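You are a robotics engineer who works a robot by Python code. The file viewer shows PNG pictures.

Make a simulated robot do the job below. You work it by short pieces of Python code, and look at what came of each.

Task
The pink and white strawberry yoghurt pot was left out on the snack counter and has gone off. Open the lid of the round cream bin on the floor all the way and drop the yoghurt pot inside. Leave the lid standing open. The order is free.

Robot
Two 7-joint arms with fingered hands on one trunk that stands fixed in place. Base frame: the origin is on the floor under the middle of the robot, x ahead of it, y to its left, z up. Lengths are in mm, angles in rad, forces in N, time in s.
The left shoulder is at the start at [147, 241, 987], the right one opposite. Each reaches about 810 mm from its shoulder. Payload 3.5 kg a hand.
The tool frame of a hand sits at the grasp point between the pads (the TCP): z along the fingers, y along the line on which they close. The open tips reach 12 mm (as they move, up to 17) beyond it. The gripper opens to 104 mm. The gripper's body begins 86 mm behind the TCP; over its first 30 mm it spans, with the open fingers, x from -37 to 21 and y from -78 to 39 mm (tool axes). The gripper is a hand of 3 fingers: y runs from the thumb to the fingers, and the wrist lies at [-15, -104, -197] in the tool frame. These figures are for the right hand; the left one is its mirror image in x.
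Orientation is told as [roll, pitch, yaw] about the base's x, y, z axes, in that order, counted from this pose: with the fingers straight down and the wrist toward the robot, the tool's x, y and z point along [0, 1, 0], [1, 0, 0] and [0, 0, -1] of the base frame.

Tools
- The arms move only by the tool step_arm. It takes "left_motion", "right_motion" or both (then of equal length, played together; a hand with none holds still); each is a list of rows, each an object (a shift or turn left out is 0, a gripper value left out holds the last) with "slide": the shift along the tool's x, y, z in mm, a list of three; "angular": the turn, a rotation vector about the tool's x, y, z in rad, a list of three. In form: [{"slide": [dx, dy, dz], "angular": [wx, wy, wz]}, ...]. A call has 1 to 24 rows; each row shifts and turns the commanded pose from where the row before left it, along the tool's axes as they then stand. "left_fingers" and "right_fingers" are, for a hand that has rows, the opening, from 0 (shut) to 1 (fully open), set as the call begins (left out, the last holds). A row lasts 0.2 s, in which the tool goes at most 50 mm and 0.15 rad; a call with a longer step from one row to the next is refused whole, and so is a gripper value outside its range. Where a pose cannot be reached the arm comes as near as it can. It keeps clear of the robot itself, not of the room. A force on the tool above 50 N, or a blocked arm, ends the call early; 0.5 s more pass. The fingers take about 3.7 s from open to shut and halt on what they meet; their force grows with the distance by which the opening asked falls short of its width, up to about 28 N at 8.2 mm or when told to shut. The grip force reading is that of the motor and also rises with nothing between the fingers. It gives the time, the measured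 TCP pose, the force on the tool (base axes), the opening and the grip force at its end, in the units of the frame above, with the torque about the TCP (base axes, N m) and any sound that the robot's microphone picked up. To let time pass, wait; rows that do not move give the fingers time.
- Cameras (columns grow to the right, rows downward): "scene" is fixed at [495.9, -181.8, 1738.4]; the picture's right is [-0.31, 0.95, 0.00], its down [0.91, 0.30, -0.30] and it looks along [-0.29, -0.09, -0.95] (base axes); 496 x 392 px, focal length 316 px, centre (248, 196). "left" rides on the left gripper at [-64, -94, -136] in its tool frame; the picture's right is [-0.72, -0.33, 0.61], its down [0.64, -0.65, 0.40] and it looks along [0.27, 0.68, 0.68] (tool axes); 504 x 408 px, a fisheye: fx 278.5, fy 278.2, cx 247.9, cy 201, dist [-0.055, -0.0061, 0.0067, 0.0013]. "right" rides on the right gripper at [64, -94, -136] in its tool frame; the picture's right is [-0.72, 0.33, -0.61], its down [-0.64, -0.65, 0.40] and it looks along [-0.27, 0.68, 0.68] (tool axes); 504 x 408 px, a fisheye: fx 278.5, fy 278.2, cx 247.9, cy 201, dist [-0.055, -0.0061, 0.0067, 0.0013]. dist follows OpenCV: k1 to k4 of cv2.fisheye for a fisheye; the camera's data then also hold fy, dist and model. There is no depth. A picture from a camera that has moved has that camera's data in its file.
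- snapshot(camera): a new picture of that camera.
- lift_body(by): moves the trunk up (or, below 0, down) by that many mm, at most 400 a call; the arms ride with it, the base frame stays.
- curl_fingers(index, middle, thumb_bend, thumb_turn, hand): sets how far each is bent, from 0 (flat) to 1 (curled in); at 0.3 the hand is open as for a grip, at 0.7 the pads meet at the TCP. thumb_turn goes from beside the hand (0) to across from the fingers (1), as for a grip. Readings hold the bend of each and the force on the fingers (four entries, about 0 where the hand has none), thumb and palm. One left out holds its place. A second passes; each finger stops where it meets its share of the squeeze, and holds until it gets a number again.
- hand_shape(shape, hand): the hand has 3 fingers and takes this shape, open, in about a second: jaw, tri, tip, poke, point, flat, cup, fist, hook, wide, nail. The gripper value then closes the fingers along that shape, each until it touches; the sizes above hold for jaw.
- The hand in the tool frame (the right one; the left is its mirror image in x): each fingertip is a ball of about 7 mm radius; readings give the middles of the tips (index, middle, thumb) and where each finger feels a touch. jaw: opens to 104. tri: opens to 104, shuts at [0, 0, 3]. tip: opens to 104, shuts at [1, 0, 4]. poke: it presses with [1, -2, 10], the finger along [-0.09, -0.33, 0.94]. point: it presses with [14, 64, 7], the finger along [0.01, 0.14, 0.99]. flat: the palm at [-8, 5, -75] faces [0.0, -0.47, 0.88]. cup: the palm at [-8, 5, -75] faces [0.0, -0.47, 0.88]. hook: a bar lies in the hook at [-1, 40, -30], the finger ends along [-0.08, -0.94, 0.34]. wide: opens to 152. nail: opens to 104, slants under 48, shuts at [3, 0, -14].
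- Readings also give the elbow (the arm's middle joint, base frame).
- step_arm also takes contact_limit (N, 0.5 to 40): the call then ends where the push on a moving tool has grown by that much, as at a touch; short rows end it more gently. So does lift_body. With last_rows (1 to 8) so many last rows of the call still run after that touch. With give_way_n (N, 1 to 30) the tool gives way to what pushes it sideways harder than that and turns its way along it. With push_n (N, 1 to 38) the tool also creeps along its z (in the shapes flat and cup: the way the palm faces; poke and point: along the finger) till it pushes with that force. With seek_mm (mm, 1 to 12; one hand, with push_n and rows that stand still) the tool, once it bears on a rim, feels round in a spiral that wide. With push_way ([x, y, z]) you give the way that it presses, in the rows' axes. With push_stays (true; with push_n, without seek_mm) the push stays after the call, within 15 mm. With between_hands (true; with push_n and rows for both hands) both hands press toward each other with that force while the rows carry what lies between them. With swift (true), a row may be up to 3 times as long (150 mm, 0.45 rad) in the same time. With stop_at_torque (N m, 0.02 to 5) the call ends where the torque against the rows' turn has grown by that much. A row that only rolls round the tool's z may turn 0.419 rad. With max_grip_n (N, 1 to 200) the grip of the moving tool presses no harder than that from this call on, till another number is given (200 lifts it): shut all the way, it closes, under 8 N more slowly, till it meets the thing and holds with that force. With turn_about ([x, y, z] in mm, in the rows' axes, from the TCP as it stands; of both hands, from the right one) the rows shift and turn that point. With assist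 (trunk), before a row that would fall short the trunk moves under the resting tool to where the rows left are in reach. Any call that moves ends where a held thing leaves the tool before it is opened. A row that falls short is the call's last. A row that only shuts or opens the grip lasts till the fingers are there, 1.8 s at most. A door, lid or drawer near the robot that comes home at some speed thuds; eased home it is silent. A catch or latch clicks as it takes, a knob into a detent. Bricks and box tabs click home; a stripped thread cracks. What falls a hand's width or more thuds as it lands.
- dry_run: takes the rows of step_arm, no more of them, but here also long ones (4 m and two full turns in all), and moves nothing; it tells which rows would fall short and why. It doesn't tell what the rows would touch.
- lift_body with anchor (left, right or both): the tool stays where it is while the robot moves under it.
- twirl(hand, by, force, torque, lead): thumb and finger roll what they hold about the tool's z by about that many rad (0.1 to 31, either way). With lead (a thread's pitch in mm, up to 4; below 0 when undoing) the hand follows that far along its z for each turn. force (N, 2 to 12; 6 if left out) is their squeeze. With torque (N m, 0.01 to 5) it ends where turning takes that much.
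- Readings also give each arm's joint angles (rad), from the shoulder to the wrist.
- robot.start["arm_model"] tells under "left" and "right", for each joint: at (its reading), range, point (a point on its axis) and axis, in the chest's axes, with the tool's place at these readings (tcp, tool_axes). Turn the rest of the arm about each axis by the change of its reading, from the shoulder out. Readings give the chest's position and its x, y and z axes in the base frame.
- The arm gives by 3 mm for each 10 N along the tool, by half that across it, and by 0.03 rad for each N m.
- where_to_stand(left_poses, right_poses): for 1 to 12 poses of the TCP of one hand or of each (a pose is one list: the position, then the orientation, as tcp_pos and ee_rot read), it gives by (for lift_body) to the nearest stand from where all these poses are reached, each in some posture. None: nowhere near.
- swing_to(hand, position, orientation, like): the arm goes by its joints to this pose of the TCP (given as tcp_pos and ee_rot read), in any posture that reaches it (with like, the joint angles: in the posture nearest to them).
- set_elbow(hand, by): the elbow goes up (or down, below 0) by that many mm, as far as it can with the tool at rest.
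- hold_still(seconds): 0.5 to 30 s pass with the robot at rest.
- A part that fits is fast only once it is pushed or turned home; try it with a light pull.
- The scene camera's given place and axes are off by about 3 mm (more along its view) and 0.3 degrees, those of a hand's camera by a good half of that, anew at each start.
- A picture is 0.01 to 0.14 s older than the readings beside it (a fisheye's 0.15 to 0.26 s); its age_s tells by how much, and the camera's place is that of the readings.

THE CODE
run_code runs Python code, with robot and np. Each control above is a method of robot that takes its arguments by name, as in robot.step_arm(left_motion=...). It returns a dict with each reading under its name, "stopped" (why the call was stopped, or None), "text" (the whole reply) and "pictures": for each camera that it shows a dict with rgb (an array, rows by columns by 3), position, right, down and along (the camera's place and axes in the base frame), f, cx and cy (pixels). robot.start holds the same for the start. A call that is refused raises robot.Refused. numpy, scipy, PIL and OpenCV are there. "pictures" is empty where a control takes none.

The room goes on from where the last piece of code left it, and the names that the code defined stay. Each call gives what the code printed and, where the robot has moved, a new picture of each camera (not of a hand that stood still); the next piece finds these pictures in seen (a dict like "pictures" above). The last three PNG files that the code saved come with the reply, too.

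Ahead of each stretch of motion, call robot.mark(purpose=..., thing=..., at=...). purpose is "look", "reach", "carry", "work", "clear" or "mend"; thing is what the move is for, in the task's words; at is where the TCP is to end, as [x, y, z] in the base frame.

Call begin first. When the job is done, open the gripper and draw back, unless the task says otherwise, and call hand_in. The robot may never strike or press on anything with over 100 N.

Request:
begin()

```text
The code runs in /workdir/runs/start0.
t: 0.0
left_tcp_pos: [484.8, 21.9, 1080.8]
left_ee_rot: [0.001, -0.001, 0.003]
left_contact_force: [-1.1, -1.5, -0.1]
left_moment: [-0.01, 0.0, -0.02]
left_gripper_width: 103.8
left_gripper_force: 0.1
left_shape: jaw
left_bend: [0.3, 0.3, 0.3, 0.97]
left_finger forces: [0.0, 0.0, 0.1, 0.0, 0.0, 0.1]
left_fingertips: [[-6.4, 59.2, 3.2], [10.9, 60.5, 3.8], [-0.1, -59.2, 2.6]]
left_joint angles: [2.457, 0.229, -1.115, 1.703, 1.501, -2.011, 1.431]
left_elbow: [401.3, 284.5, 1146.0]
right_tcp_pos: [429.0, -395.9, 1146.2]
right_ee_rot: [0.0, -0.003, 0.004]
right_contact_force: [0.2, -0.5, -0.2]
right_moment: [0.01, 0.0, 0.02]
right_gripper_width: 103.7
right_gripper_force: 0.0
right_shape: jaw
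right_bend: [0.3, 0.3, 0.3, 0.97]
right_finger forces: [0.1, 0.0, 0.0, 0.1, 0.0, 0.0]
right_fingertips: [[5.9, 59.0, 2.9], [-11.3, 59.7, 3.9], [0.1, -59.4, 1.4]]
right_joint angles: [2.96, 1.199, -1.463, 1.667, 1.768, -2.011, 0.518]
right_elbow: [214.1, -510.1, 1104.9]
trunk travel left (down, up): [-88.0, 666.0]
chest position: [128.2, -0.1, 994.3]
chest axes: [[0.9348, 0.0004, -0.3553], [-0.0004, 1.0, 0.0], [0.3553, 0.0001, 0.9348]]
at 0 s; pictures: scene, right, left
```

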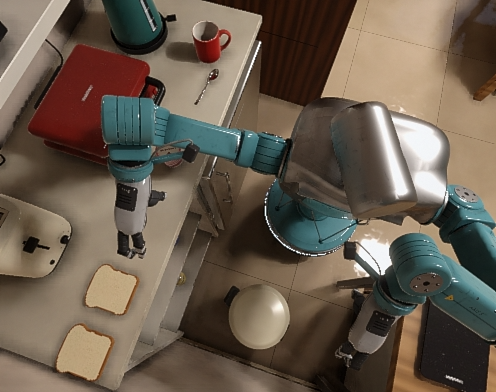

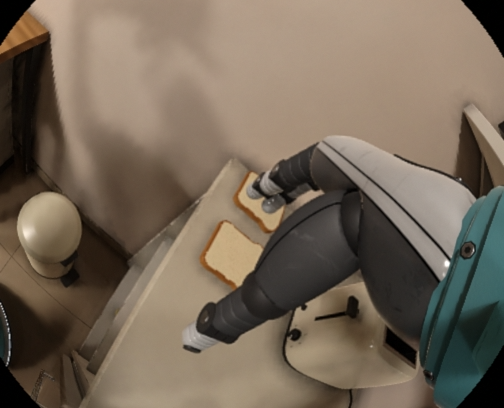

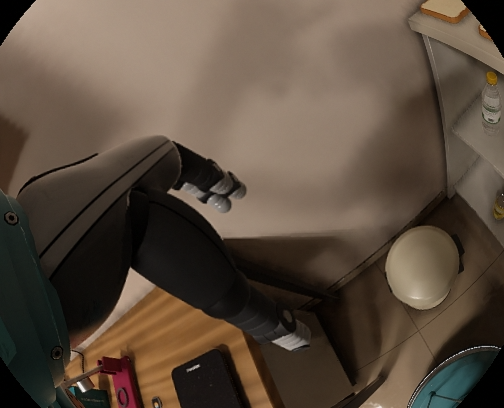

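```python
from PIL import Image
import json
s=robot.start
print(s.keys())
for k,v in s.items():
    if k not in('pictures','text'): print(k,v)
for k,p in s['pictures'].items():
    print(k,{a:b for a,b in p.items() if a!='rgb'})
    Image.fromarray(p['rgb']).resize((p['rgb'].shape[1]*3,p['rgb'].shape[0]*3),Image.LANCZOS).save(f'{k}0.png')
print([m for m in dir(robot) if not m.startswith('_')])
```

```text
dict_keys(['stopped', 'text', 't', 'left_tcp_pos', 'left_ee_rot', 'left_contact_force', 'left_moment', 'left_gripper_width', 'left_gripper_force', 'left_shape', 'left_bend', 'left_finger forces', 'left_fingertips', 'left_joint angles', 'left_elbow', 'right_tcp_pos', 'right_ee_rot', 'right_contact_force', 'right_moment', 'right_gripper_width', 'right_gripper_force', 'right_shape', 'right_bend', 'right_finger forces', 'right_fingertips', 'right_joint angles', 'right_elbow', 'trunk travel left (down, up)', 'chest position', 'chest axes', 'pictures', 'arm_model'])
stopped None
t 0.0
left_tcp_pos [484.8, 21.9, 1080.8]
left_ee_rot [0.001, -0.001, 0.003]
left_contact_force [-1.1, -1.5, -0.1]
left_moment [-0.01, 0.0, -0.02]
left_gripper_width 103.8
left_gripper_force 0.1
left_shape jaw
left_bend [0.3, 0.3, 0.3, 0.97]
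left_finger forces [0.0, 0.0, 0.1, 0.0, 0.0, 0.1]
left_fingertips [[-6.4, 59.2, 3.2], [10.9, 60.5, 3.8], [-0.1, -59.2, 2.6]]
left_joint angles [2.457, 0.229, -1.115, 1.703, 1.501, -2.011, 1.431]
left_elbow [401.3, 284.5, 1146.0]
right_tcp_pos [429.0, -395.9, 1146.2]
right_ee_rot [0.0, -0.003, 0.004]
right_contact_force [0.2, -0.5, -0.2]
right_moment [0.01, 0.0, 0.02]
right_gripper_width 103.7
right_gripper_force 0.0
right_shape jaw
right_bend [0.3, 0.3, 0.3, 0.97]
right_finger forces [0.1, 0.0, 0.0, 0.1, 0.0, 0.0]
right_fingertips [[5.9, 59.0, 2.9], [-11.3, 59.7, 3.9], [0.1, -59.4, 1.4]]
right_joint angles [2.96, 1.199, -1.463, 1.667, 1.768, -2.011, 0.518]
right_elbow [214.1, -510.1, 1104.9]
trunk travel left (down, up) [-88.0, 666.0]
chest position [128.2, -0.1, 994.3]
chest axes [[0.9348, 0.0004, -0.3553], [-0.0004, 1.0, 0.0], [0.3553, 0.0001, 0.9348]]
arm_model {'left': {'at': [2.45742, 0.22951, -1.11439, 1.70327, 1.50133, -2.0101, 1.43152], 'range': [[-1.15192, 2.96706], [-0.40143, 2.56563], [-2.56563, 2.56563], [0.03491, 2.51327], [-2.86234, 2.86234], [-2.00713, 2.00713], [-3.00197, 3.00197]], 'point': [[20.0, 173.5, 0.0], [20.0, 240.5, 0.0], [75.7, 261.1, 68.3], [199.5, 284.0, 240.2], [190.2, 207.3, 293.0], [135.0, 37.6, 356.1], [181.5, 37.6, 326.8]], 'axis': [[0.0, -1.0, 0.0], [-0.775, 0.0, 0.632], [-0.6154, -0.2275, -0.7547], [0.759, -0.4291, -0.4896], [0.2919, 0.8965, -0.3333], [-0.5278, -0.1397, -0.8378], [-0.846, -0.0007, 0.5331]], 'slides': [False, False, False, False, False, False, False], 'tcp': [302.6, 22.6, 208.8], 'tool_axes': [[-0.001, 1.0, -0.0003], [0.9349, 0.0011, 0.3548], [0.3548, 0.0001, -0.9349]]}, 'right': {'at': [2.96008, 1.19834, -1.46259, 1.66731, 1.76872, -2.0101, 0.51871], 'range': [[-1.15192, 2.96706], [-0.40143, 2.56563], [-2.56563, 2.56563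], [0.03491, 2.51327], [-2.86234, 2.86234], [-2.00713, 2.00713], [-3.00197, 3.00197]], 'point': [[20.0, -173.5, 0.0], [20.0, -240.5, 0.0], [25.9, -324.8, 32.4], [41.6, -511.1, 134.7], [48.5, -496.6, 226.9], [58.8, -411.5, 395.7], [105.4, -411.3, 366.5]], 'axis': [[0.0, -1.0, 0.0], [0.9836, 0.0, -0.1806], [0.0657, -0.9315, 0.3579], [-0.996, -0.0393, 0.0806], [0.0544, 0.4498, 0.8914], [0.2658, -0.8671, 0.4213], [0.848, 0.0024, -0.53]], 'slides': [False, False, False, False, False, False, False], 'tcp': [226.9, -395.9, 248.9], 'tool_axes': [[-0.0035, 1.0, -0.0011], [0.9336, 0.0037, 0.3583], [0.3583, 0.0002, -0.9336]]}}
scene {'position': array([ 495.9, -181.8, 1738.4]), 'right': array([-0.3104,  0.9506,  0.    ]), 'down': array([ 0.9063,  0.2959, -0.3016]), 'along': array([-0.2867, -0.0936, -0.9534]), 'f': 315.5, 'cx': 248.0, 'cy': 196.0, 'age_s': 0.04}
right {'position': array([ 335.1, -332.3, 1282.9]), 'right': array([ 0.327 , -0.7171,  0.6153]), 'down': array([-0.6482, -0.6441, -0.4062]), 'along': array([ 0.6877, -0.266 , -0.6755]), 'f': 278.5, 'cx': 247.9, 'cy': 201.0, 'fy': 278.2, 'dist': array([-0.055 , -0.0061,  0.0067,  0.0013]), 'model': 'fisheye', 'age_s': 0.24}
left {'position': array([ 391.3,  -41.3, 1216.6]), 'right': array([-0.3265, -0.7197, -0.6127]), 'down': array([-0.6545,  0.6398, -0.4028]), 'along': array([ 0.682 ,  0.2695, -0.68  ]), 'f': 278.5, 'cx': 247.9, 'cy': 201.0, 'fy': 278.2, 'dist': array([-0.055 , -0.0061,  0.0067,  0.0013]), 'model': 'fisheye', 'age_s': 0.252}
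['Refused', 'start']
at 0 s; pictures: scene0.png, right0.png, left0.png
```

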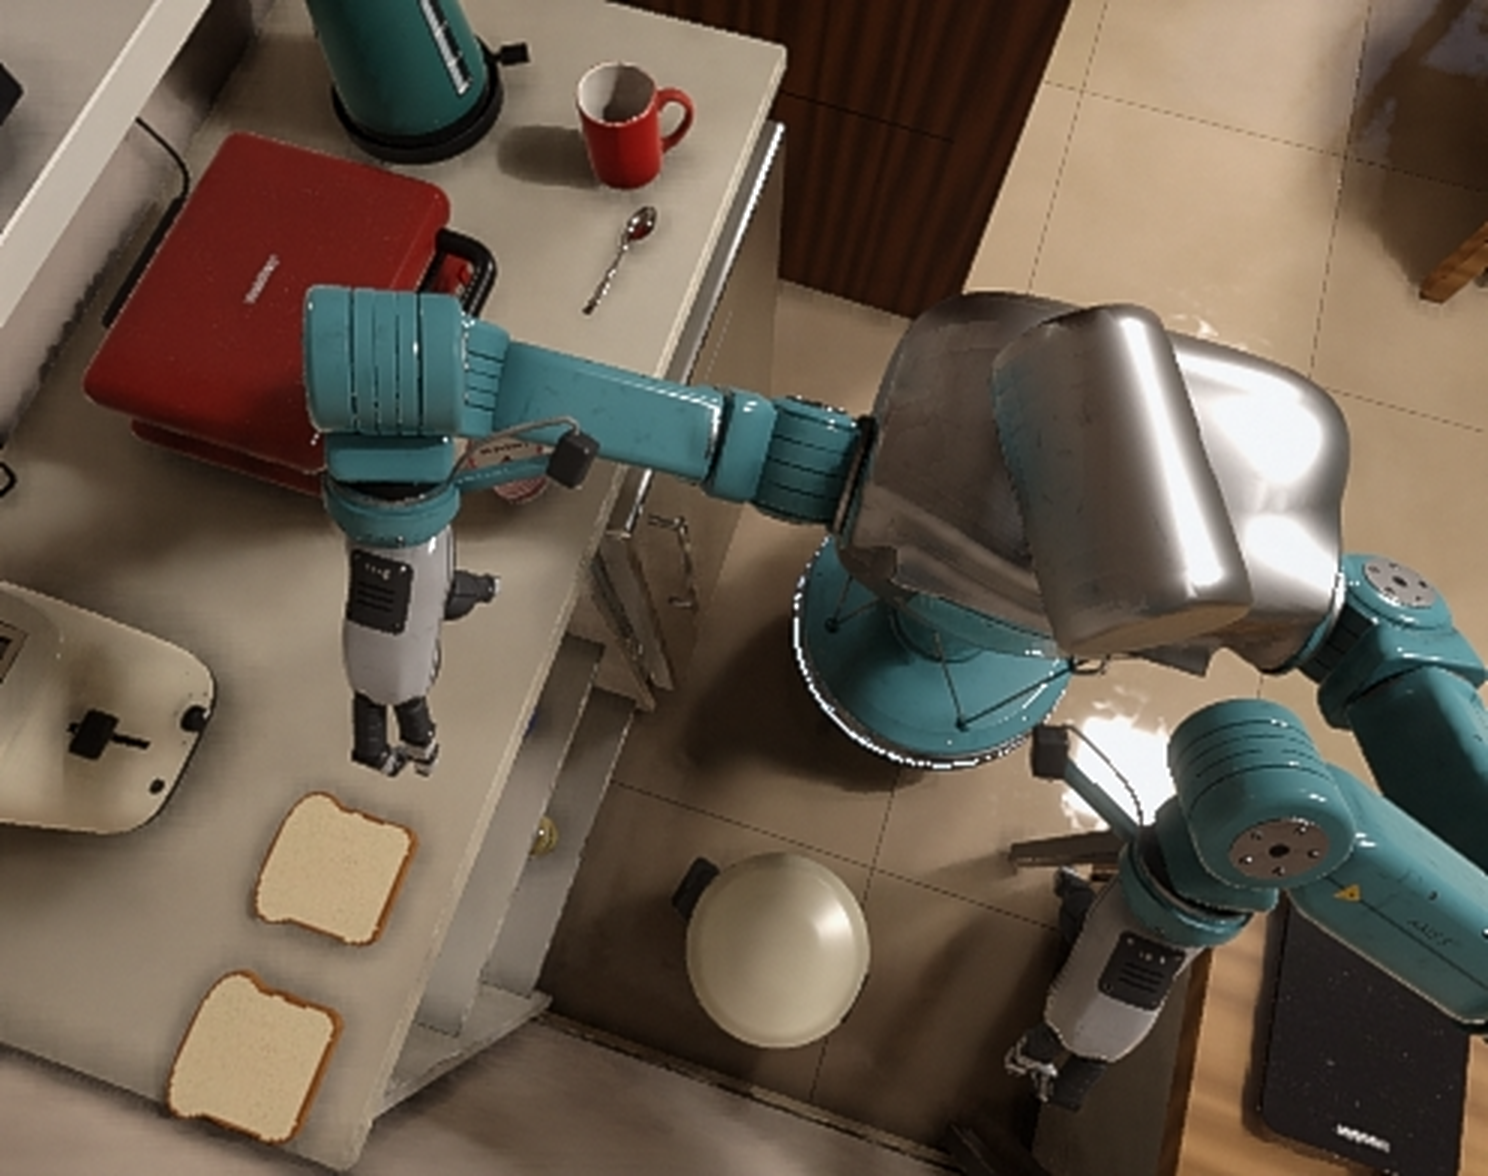

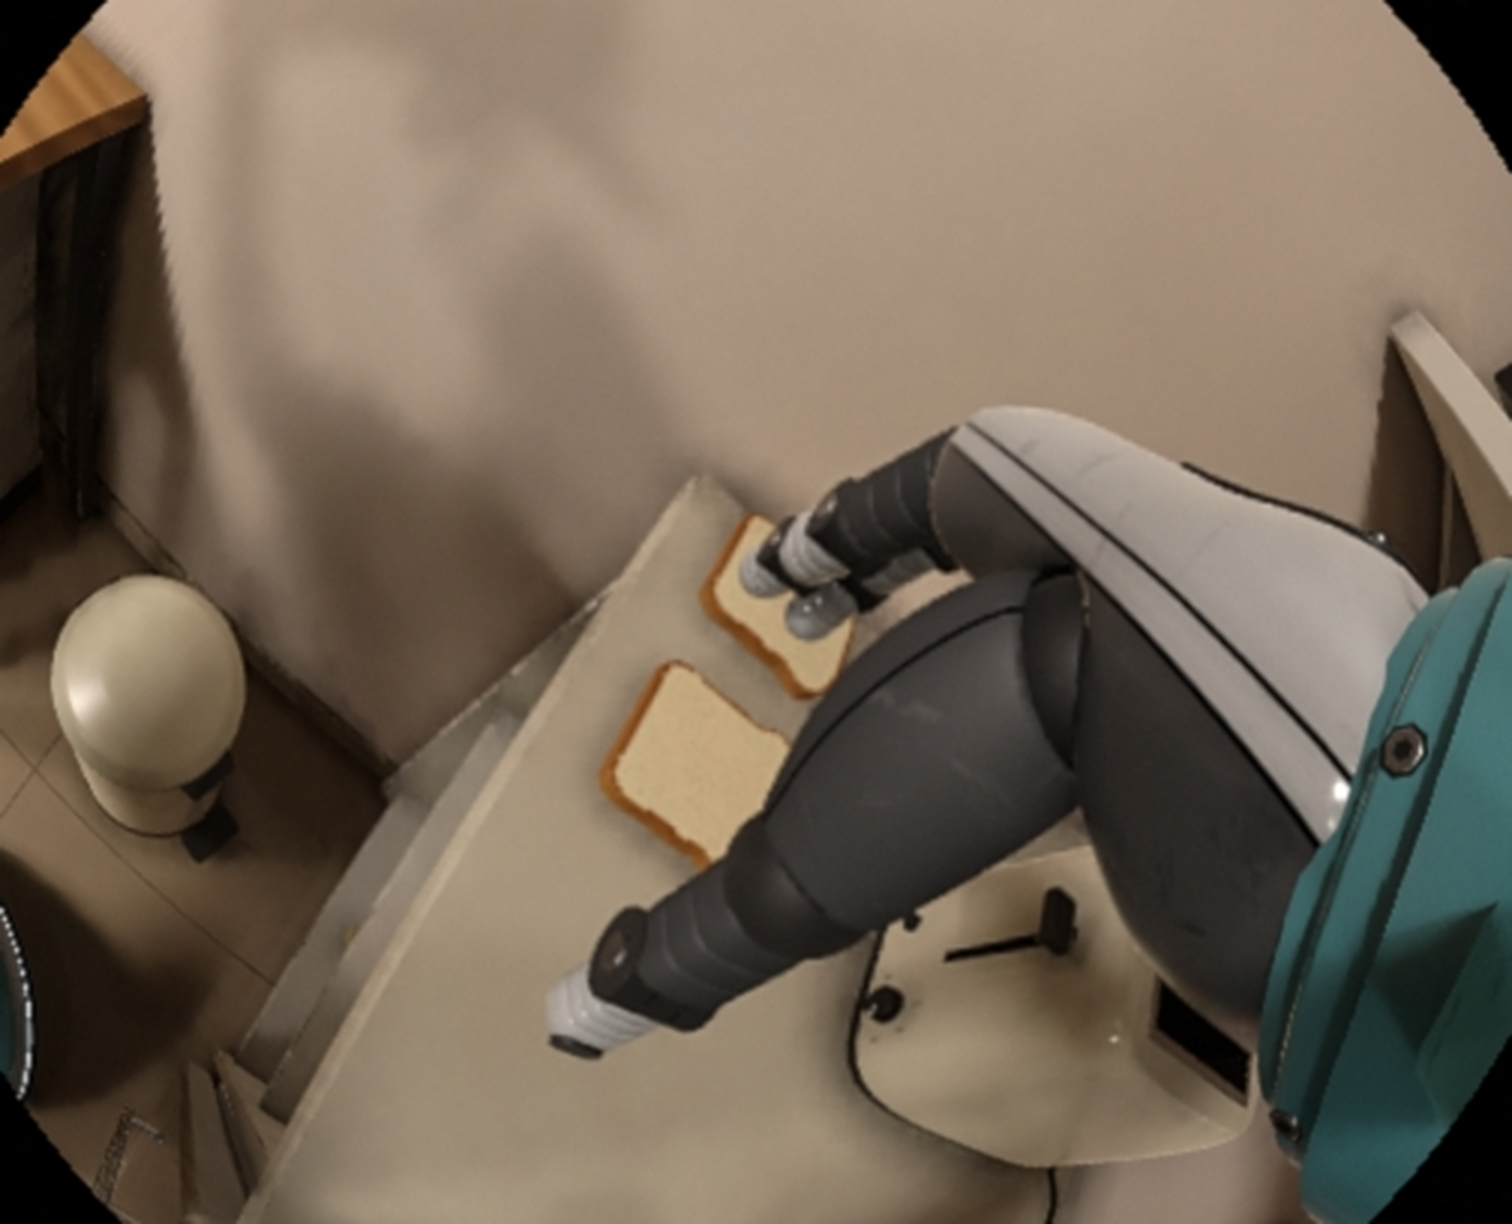

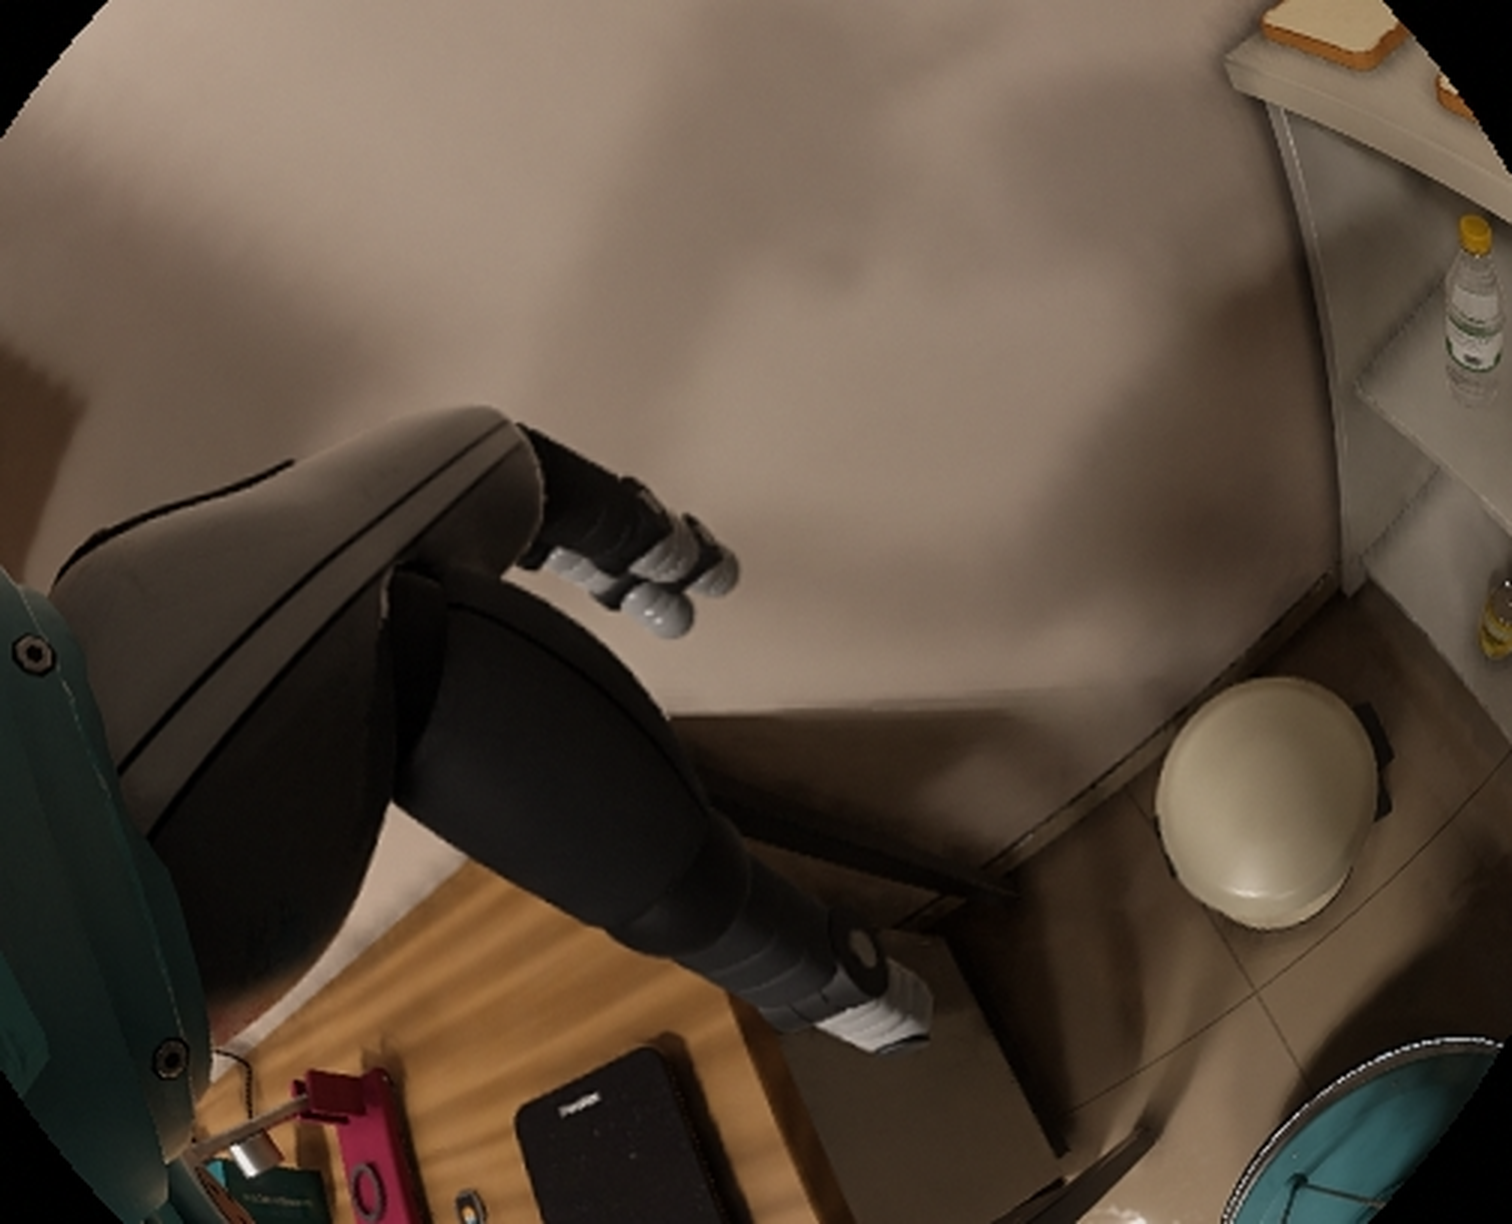

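```python
import cv2
from scipy.spatial.transform import Rotation as Rot
from scipy.optimize import least_squares
def ray(p,u,v):
    if p.get('model')=='fisheye':
        K=np.array([[p['f'],0,p['cx']],[0,p['fy'],p['cy']],[0,0,1]])
        x=(u-p['cx'])/p['f'];y=(v-p['cy'])/p['fy'];rd=np.hypot(x,y);th=rd
        k=p['dist']
        for _ in range(30):
            th=rd/(1+k[0]*th**2+k[1]*th**4+k[2]*th**6+k[3]*th**8)
        d=np.array([x/rd*np.sin(th),y/rd*np.sin(th),np.cos(th)])
    else:
        d=np.array([(u-p['cx'])/p['f'],(v-p['cy'])/p['f'],1])
    w=d[0]*np.array(p['right'])+d[1]*np.array(p['down'])+d[2]*np.array(p['along'])
    return np.array(p['position'],float),w/np.linalg.norm(w)
def proj(p,X):
    X=np.atleast_2d(X)-np.array(p['position'])
    x=X@np.array(p['right']);y=X@np.array(p['down']);z=X@np.array(p['along'])
    if p.get('model')=='fisheye':
        r=np.hypot(x,y);th=np.arctan2(r,z);k=p['dist']
        td=th*(1+k[0]*th**2+k[1]*th**4+k[2]*th**6+k[3]*th**8)
        return np.c_[p['cx']+p['f']*td*x/r,p['cy']+p['fy']*td*y/r]
    return np.c_[p['cx']+p['f']*x/z,p['cy']+p['f']*y/z]
def onz(p,u,v,z):
    o,d=ray(p,u,v);return o+d*(z-o[2])/d[2]
def tri(*obs):
    A=np.zeros((3,3));b=np.zeros(3);R=[ray(*o) for o in obs]
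    for o,d in R:
        M=np.eye(3)-np.outer(d,d);A+=M;b+=M@o
    X=np.linalg.solve(A,b)
    return X.round(1),[round(float(np.linalg.norm(np.cross(X-o,d))),1) for o,d in R]
def crop(p,u0,v0,u1,v1,name,s=10,gamma=0.7,pts=None,grid=10):
    im=p['rgb'][v0:v1,u0:u1].astype(np.float32)/255
    im=(im**gamma*255).astype(np.uint8)
    im=cv2.resize(im,None,fx=s,fy=s,interpolation=cv2.INTER_CUBIC).copy()
    for u in range((u0+grid-1)//grid*grid,u1,grid):
        x=int((u-u0+.5)*s);cv2.line(im,(x,0),(x,8),(255,255,0),1);cv2.putText(im,str(u),(x-12,22),0,.4,(255,255,0),1)
    for v in range((v0+grid-1)//grid*grid,v1,grid):
        y=int((v-v0+.5)*s);cv2.line(im,(0,y),(8,y),(255,255,0),1);cv2.putText(im,str(v),(10,y+4),0,.4,(255,255,0),1)
    if pts is not None:
        for (u,v) in proj(p,pts):
            cv2.circle(im,(int((u-u0+.5)*s),int((v-v0+.5)*s)),2,(0,255,0),-1)
    Image.fromarray(im).save(name)
P0=s['pictures']
crop(P0['scene'],210,270,310,365,'a.png')
crop(P0['right'],0,180,100,300,'b.png')
crop(P0['left'],375,215,475,320,'c.png')
```

```text
at 0 s; pictures: a.png, b.png, c.png
```

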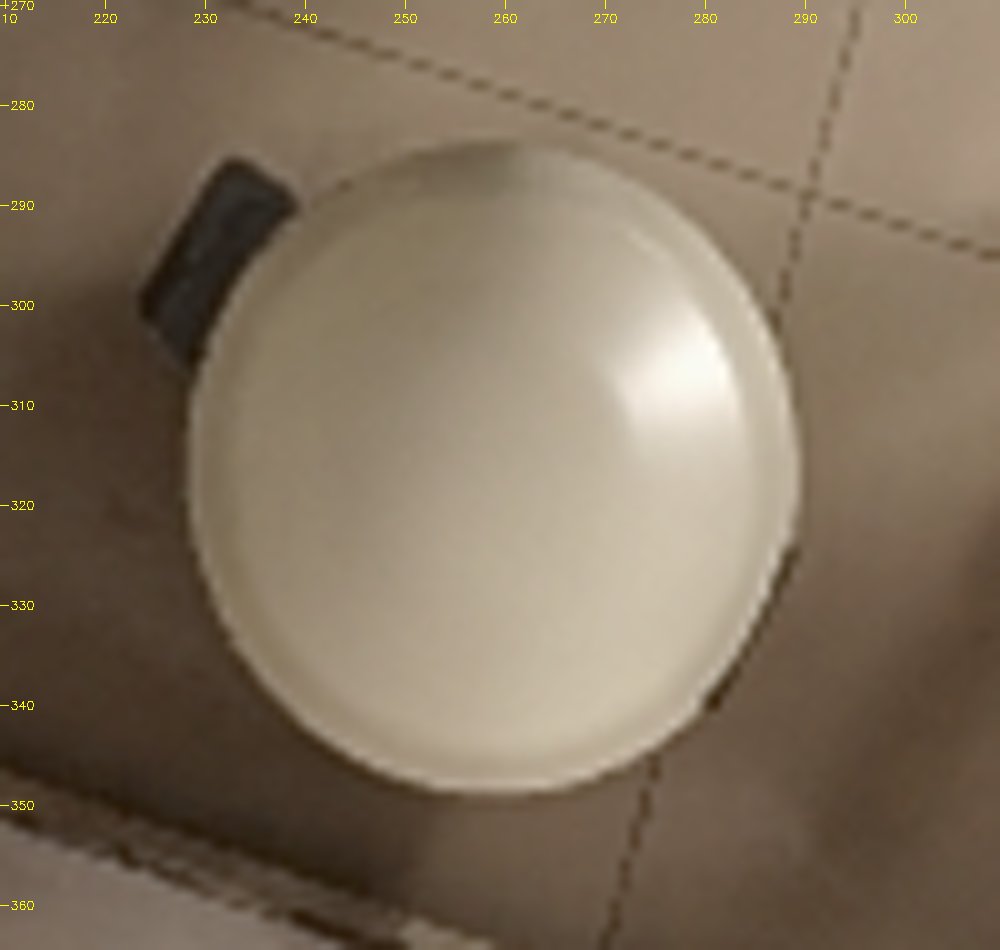

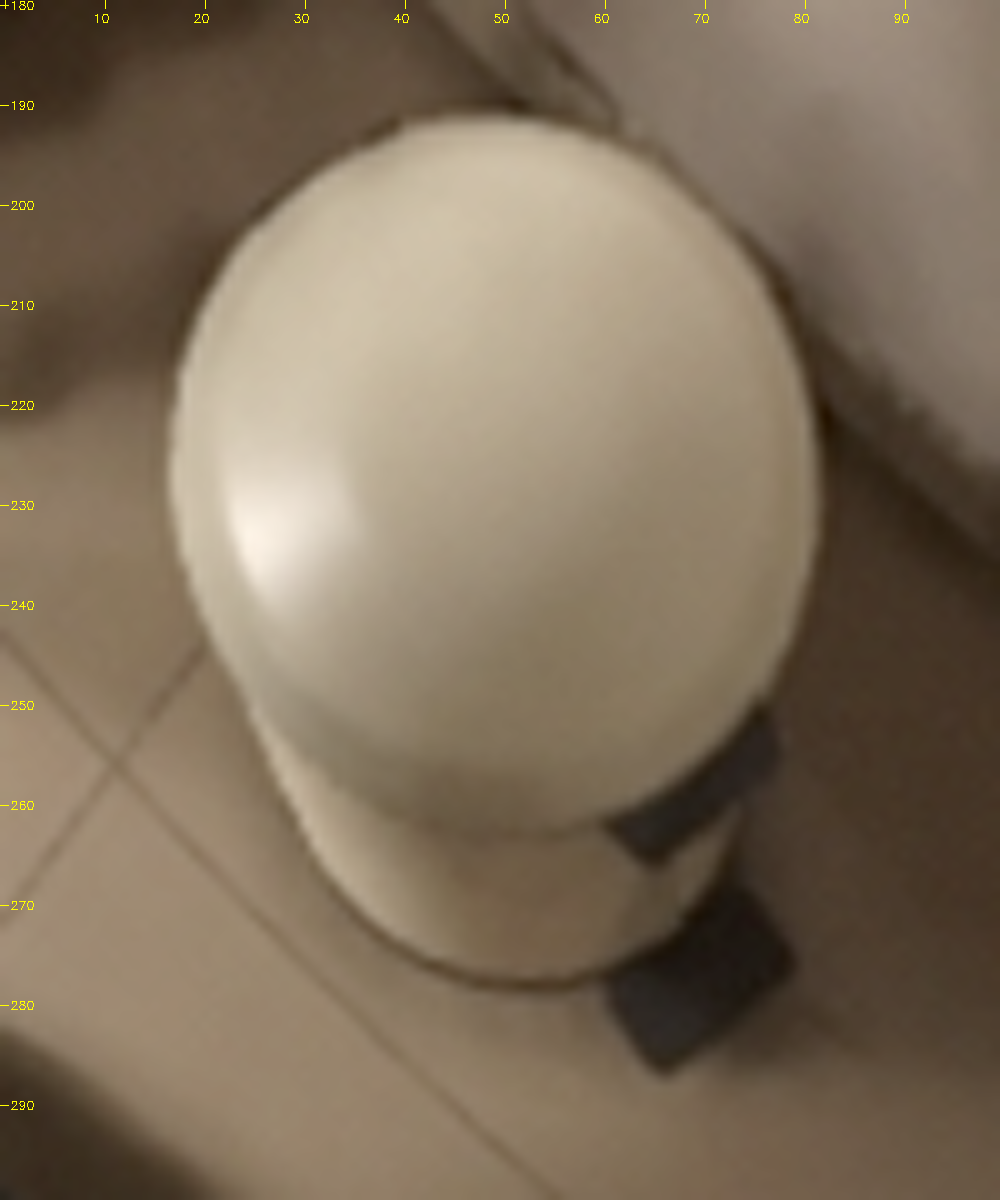

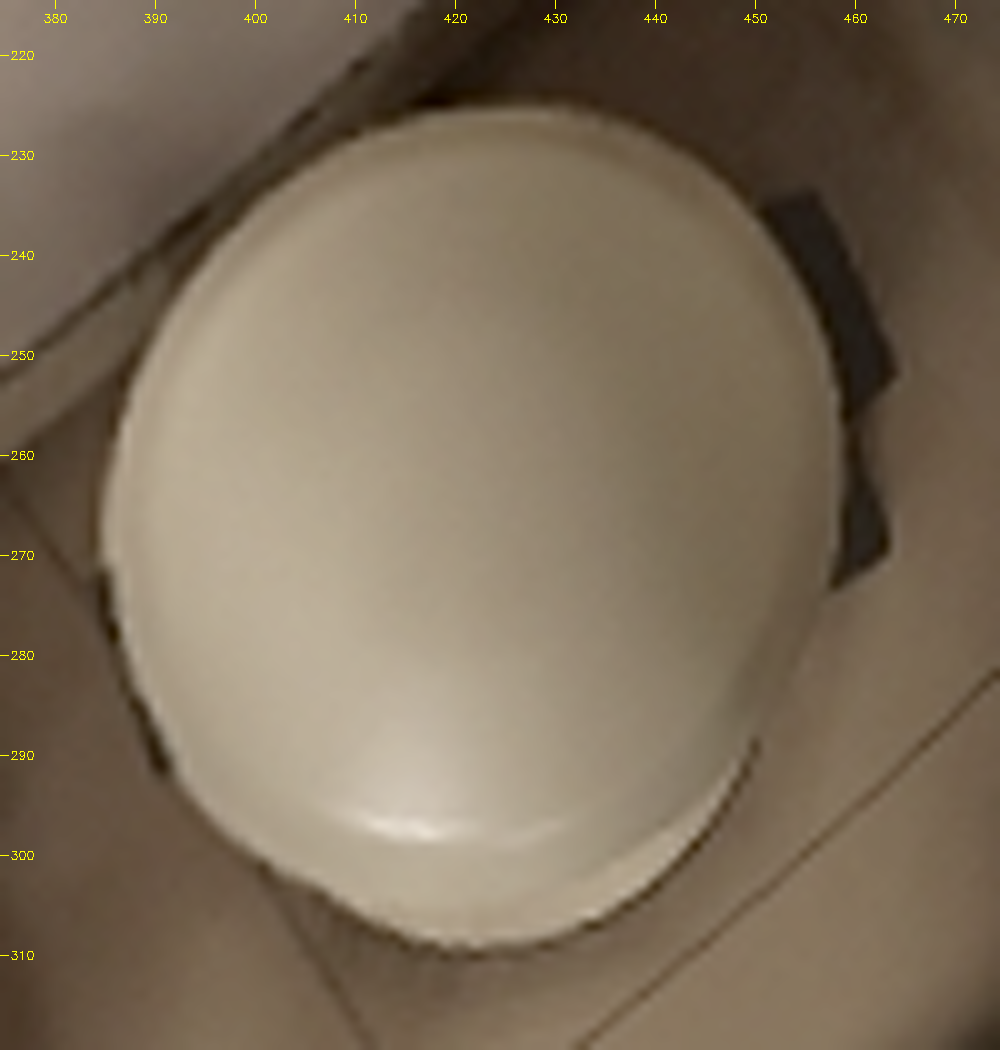

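```python
S,Rr,L=P0['scene'],P0['right'],P0['left']
print('tabA',tri((L,456,233.3),(Rr,78,255.5)),'tabB',tri((L,464.3,252),(Rr,65,266.3)))
print('pedal',tri((L,463.5,269.7),(Rr,66,287.2),(S,233,285)),tri((Rr,79.5,276),(S,223,299.5)))
print('hinge',tri((L,384.3,271.5),(S,281,340.5),(Rr,39.5,191.3)),tri((L,390.5,292),(S,289.3,324.5)))
print('floor cross',tri((Rr,11.3,256),(S,290.3,289),(L,1255/3-.33,991/3-.33)))
obs={'scene':[(228.2,316),(258,348.9),(289.5,316),(260,283.7),(238,340),(280,340),(280.5,293),(240,290)],
'right':[(16.5,226),(48,191),(81.7,229),(50,263),(26,201.5),(73,203),(78,246)],
'left':[(384.5,266),(426,224.8),(459,260),(450.5,235.3),(400,233.8),(391.5,292)]}
def res(q):
    r=[]
    for k,o in obs.items():
        for u,v in o:
            X=onz(P0[k],u,v,q[2]);r.append(np.hypot(X[0]-q[0],X[1]-q[1])-q[3])
    return r
f=least_squares(res,[550,-100,350,130]);print(f.x,np.round(f.fun,1))
for u,v in[(52,278.7),(32,267),(40,275.5),(73,265)]: print(onz(Rr,u,v,0))
print('wall',onz(S,210,346,0),onz(S,258,363,0), onz(S,183,333,0))
print('counter corner',tri((S,351/3,1170/3),(Rr,699/3,476/3),(L,1226/3,57/3)))
crop(S,130,110,230,210,'a.png')
crop(S,160,150,270,380,'b.png',s=5)
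crop(S,300,240,496,392,'c.png',s=6)
```

```text
tabA (array([ 552.7, -252.5,  382.7]), [0.4, 0.4]) tabB (array([ 492.3, -238.3,  377.1]), [1.4, 1.4])
pedal (array([ 472.7, -264.7,   80.8]), [3.9, 3.2, 6.1]) (array([ 547.5, -288.4,  141. ]), [3.1, 3.1])
hinge (array([614.2,  -5.7, 397.7]), [2.1, 2.5, 0.4]) (array([550. ,  11.7, 387.3]), [3.8, 3.8])
floor cross (array([400.1,  18.7,  56.6]), [0.7, 5.9, 5.3])
[ 554.60798593 -113.07577686  388.16527226  122.7058981 ] [ 3.7 -2.5 -3.5  2.1  0.7 -4.7  0.3  5.2  0.5  1.6 -1.4 -1.5 -0.6  1.4
 -0.1  3.1 -3.2 -4.6 -2.3  2.8  3.1]
[ 469.70807945 -183.87675749    0.        ]
[442.04513495 -76.51587822   0.        ]
[ 4.39915474e+02 -1.30108031e+02 -2.27373675e-13]
[ 591.73665933 -226.08947152    0.        ]
wall [ 783.69115929 -288.64770544    0.        ] [782.00354907 -36.30583131   0.        ] [ 769.70734071 -439.83624317    0.        ]
counter corner (array([ 785.4, -407.2,  907.1]), [2.7, 1.8, 2.4])
at 0 s; pictures: a.png, b.png, c.png
```

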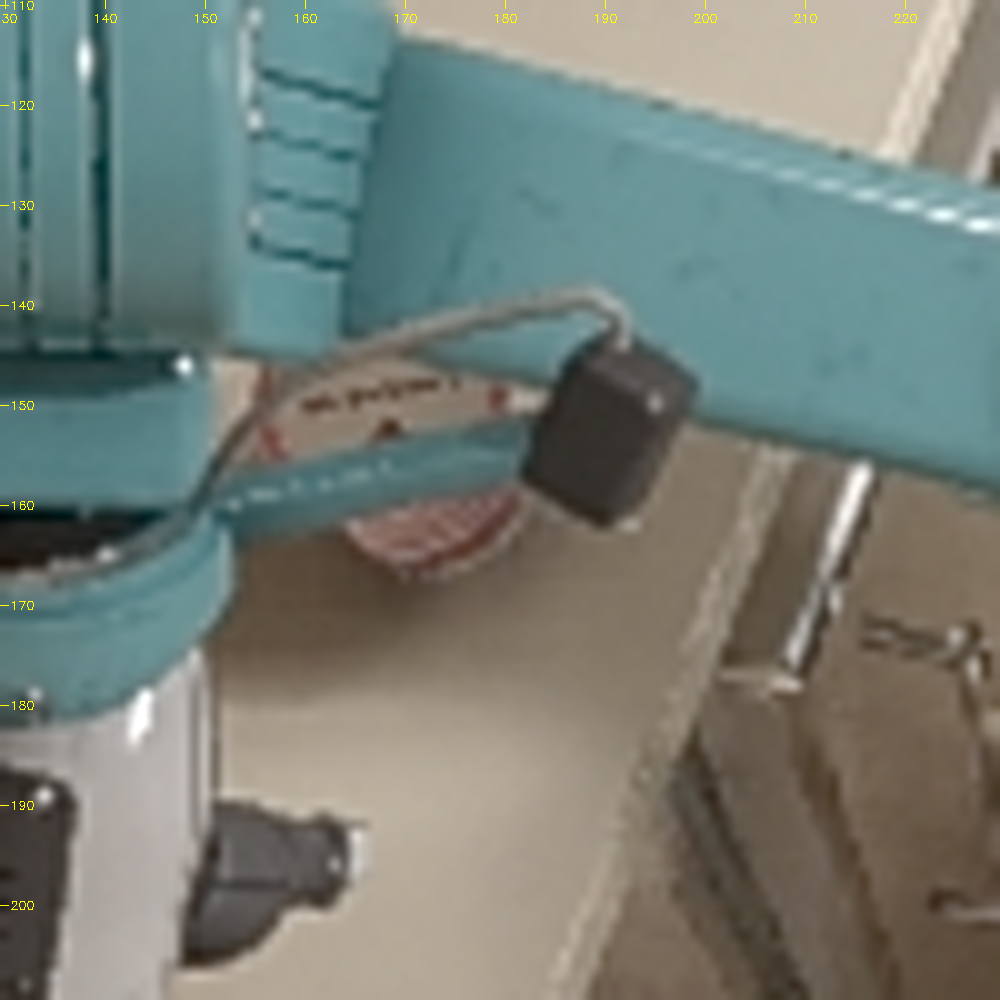

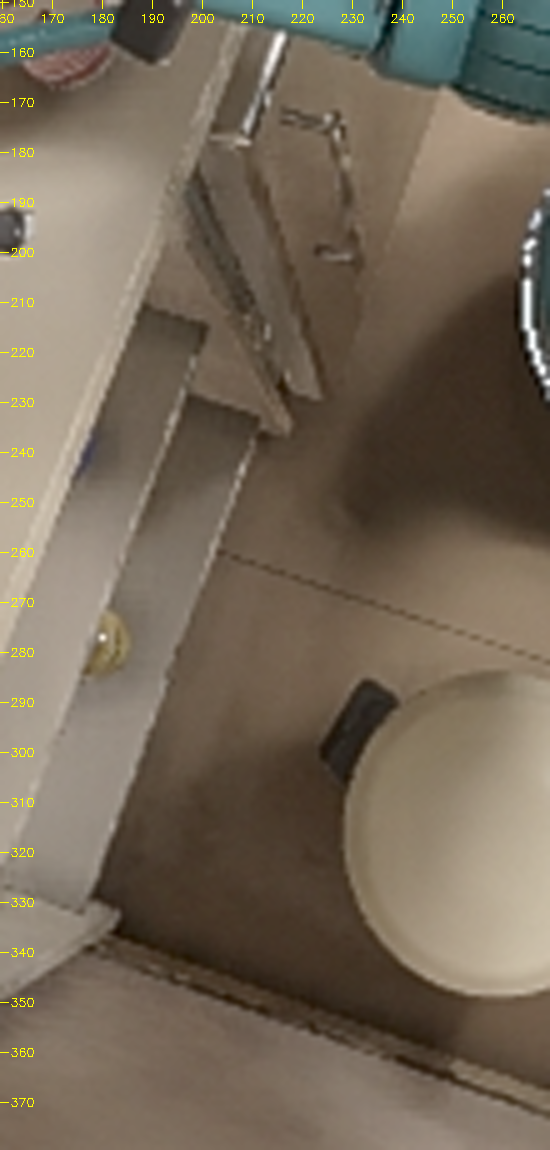

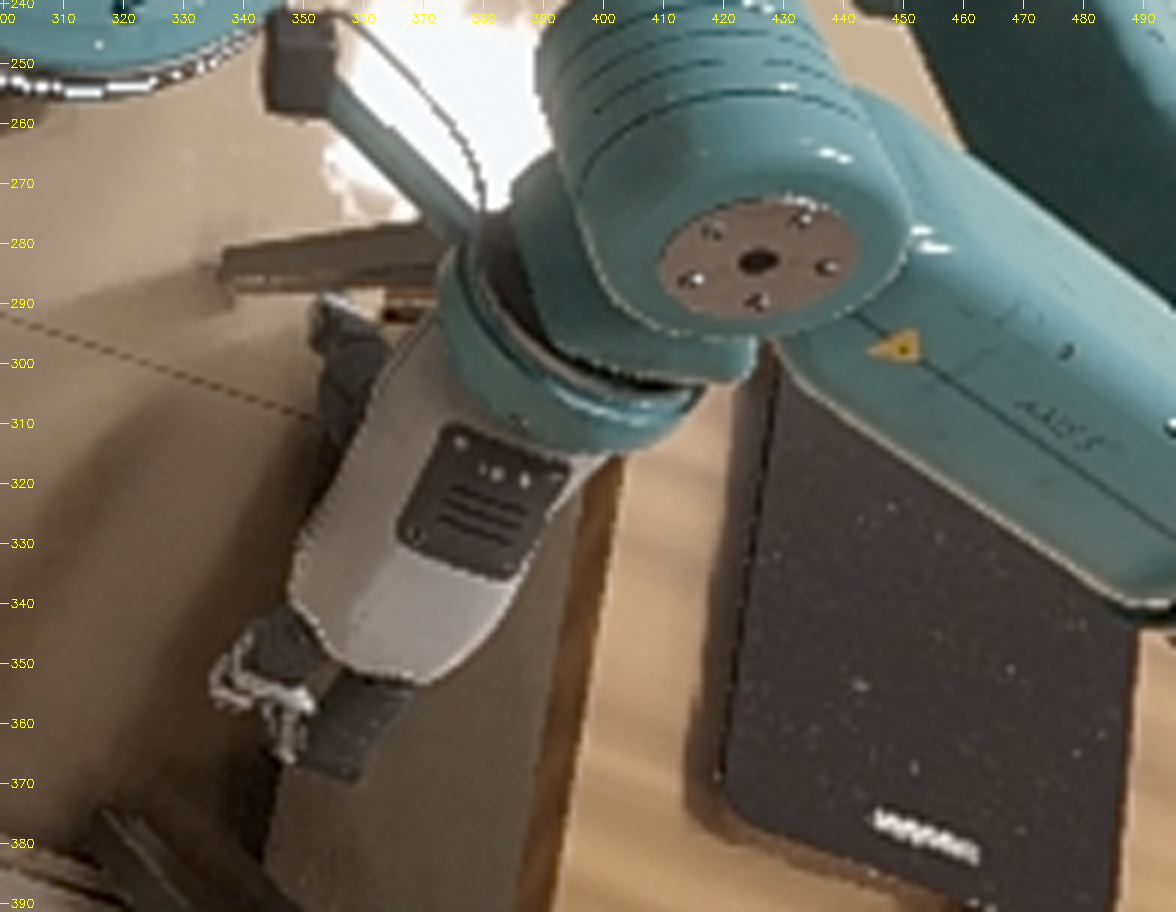

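```python
AM=s['arm_model']
R0=np.array([[0,1,0],[1,0,0],[0,0,-1.]]).T
def rpy2R(r): return Rot.from_euler('xyz',r).as_matrix()@R0
def R2rpy(R): return Rot.from_matrix(R@R0.T).as_euler('xyz')
def fk(q,ch,side='right'):
    m=AM[side];R=np.eye(3);t=np.zeros(3);pts=[]
    for i in range(7):
        p=np.array(m['point'][i]);a=np.array(m['axis'][i]);a=a/np.linalg.norm(a)
        pts.append(R@p+t)
        Ri=Rot.from_rotvec(a*(q[i]-m['at'][i])).as_matrix()
        t=t+R@(p-Ri@p);R=R@Ri
    cp,cR=ch
    return cp+cR@(R@np.array(m['tcp'])+t), cR@R@np.array(m['tool_axes']).T, np.array(pts)@cR.T+cp
def chest(r): return np.array(r['chest position']),np.array(r['chest axes']).T
ch0=chest(s);q0=np.array(s['right_joint angles'])
print(fk(q0,ch0))
print(fk(np.zeros(7),(np.zeros(3),np.eye(3))))
n=np.array([-0.23,-0.973,0]);n/=np.linalg.norm(n);up=np.array([0,0,1.])
def hookR(n,tilt,lean=0):
    z=-up*np.cos(tilt)-n*np.sin(tilt);y=n*np.cos(tilt)-up*np.sin(tilt)
    R=np.c_[np.cross(y,z),y,z]
    return Rot.from_rotvec(n*lean).as_matrix()@R
for lean in(0,.2,.35):
    R=hookR(n,.35,lean);print(lean,R2rpy(R),R@[-15,-104,-197])
    r=robot.where_to_stand(right_poses=[[520,-250,320,*R2rpy(R)],[580,20,580,*R2rpy(R)]]);print(r['text'])
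r=robot.dry_run(right_motion=[{'slide':[150,90,600],'angular':[0,0,1.8]}]);print(r)
print(onz(S,173,158,895),onz(S,168,150,965))
for uv in[(785/3,47/3),(351/3,1170/3),(185,200)]: print(onz(S,*uv,895))
print('fridge',onz(S,209.5,178,850),onz(S,224,229,30),onz(S,227,173,700))
print('desk',tri((S,393,391),(L,728/3,992/3)),onz(S,403,316,740),onz(S,393,391,740),onz(Rr,147/3,96/3,740),onz(L,728/3,992/3,740))
```

```text
(array([ 428.82974219, -396.37154259, 1146.1136176 ]), array([[-3.17038257e-03,  1.00003762e+00,  2.30105443e-03],
       [ 1.00000176e+00,  3.21797412e-03, -3.76081880e-05],
       [-6.64755923e-05,  2.30004127e-03, -1.00003586e+00]]), array([[ 146.9654    , -173.592     ,  987.194     ],
       [ 146.9922    , -240.592     ,  987.194     ],
       [ 164.02638058, -324.90812577, 1015.33629865],
       [ 215.07855379, -511.25941741, 1105.2737857 ],
       [ 254.32997885, -496.83527159, 1189.00326227],
       [ 324.02336024, -411.8744152 , 1343.17010799],
       [ 357.16962802, -411.70074293, 1299.28610933]]))
(array([ -15.20046508, -225.31880872, -800.47692721]), array([[ 1.28121091e-05,  7.98658241e-01, -6.01781437e-01],
       [ 1.00000673e+00, -1.65234190e-05, -7.85180224e-05],
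       [-7.40479566e-05, -6.01786136e-01, -7.98653233e-01]]), array([[  20.        , -173.5       ,    0.        ],
       [  20.        , -240.5       ,    0.        ],
       [  20.04132306, -240.50236242,  -90.50446556],
       [  48.76274563, -240.43810804, -301.67867269],
       [  20.09476997, -240.42965534, -390.76765686],
       [  20.10461285, -240.49843541, -580.08626443],
       [  20.08429017, -240.41102191, -635.07928168]]))
0 [ 0.          0.35       -1.80291786] [ -7.66332604  32.78609131 220.71779641]
by: None
0.2 [ 0.21253398  0.34273331 -1.73052463] [-50.04617126  42.80464671 213.33809543]
by: None
0.35 [ 0.37062947  0.32795621 -1.67839798] [-80.4321606   49.98735745 202.19280807]
by: 0.0
{'stopped': None, 'text': 'every row is in reach\nright fingertips at the last pose, as now bent (base frame): [[513.0, -303.0, 543.0], [496.0, -301.0, 542.0], [533.0, -188.0, 544.0]]', 'every row is in reach': '', 'right fingertips at the last pose, as now bent (base frame)': [[513.0, -303.0, 543.0], [496.0, -301.0, 542.0], [533.0, -188.0, 544.0]], 'pictures': {}}
[ 199.70336884 -508.47744073  895.        ] [ 206.64291037 -503.07555922  965.        ]
[-387.62475693 -421.05074078  895.        ]
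[ 791.73061041 -408.67676209  895.        ]
[ 308.02696208 -428.21188315  895.        ]
fridge [ 210.71327404 -396.72009091  850.        ] [ 203.99442192 -415.89303026   30.        ] [ 125.64347577 -380.74101406  700.        ]
desk (array([607.9, 309.1, 698.9]), [12.7, 12.7]) [407.58230293 272.44203672 740.        ] [610.4703894  279.09159797 740.        ] [855.77647967 326.84102494 740.        ] [584.8644647  292.22930625 740.        ]
at 0 s; pictures: scene
```

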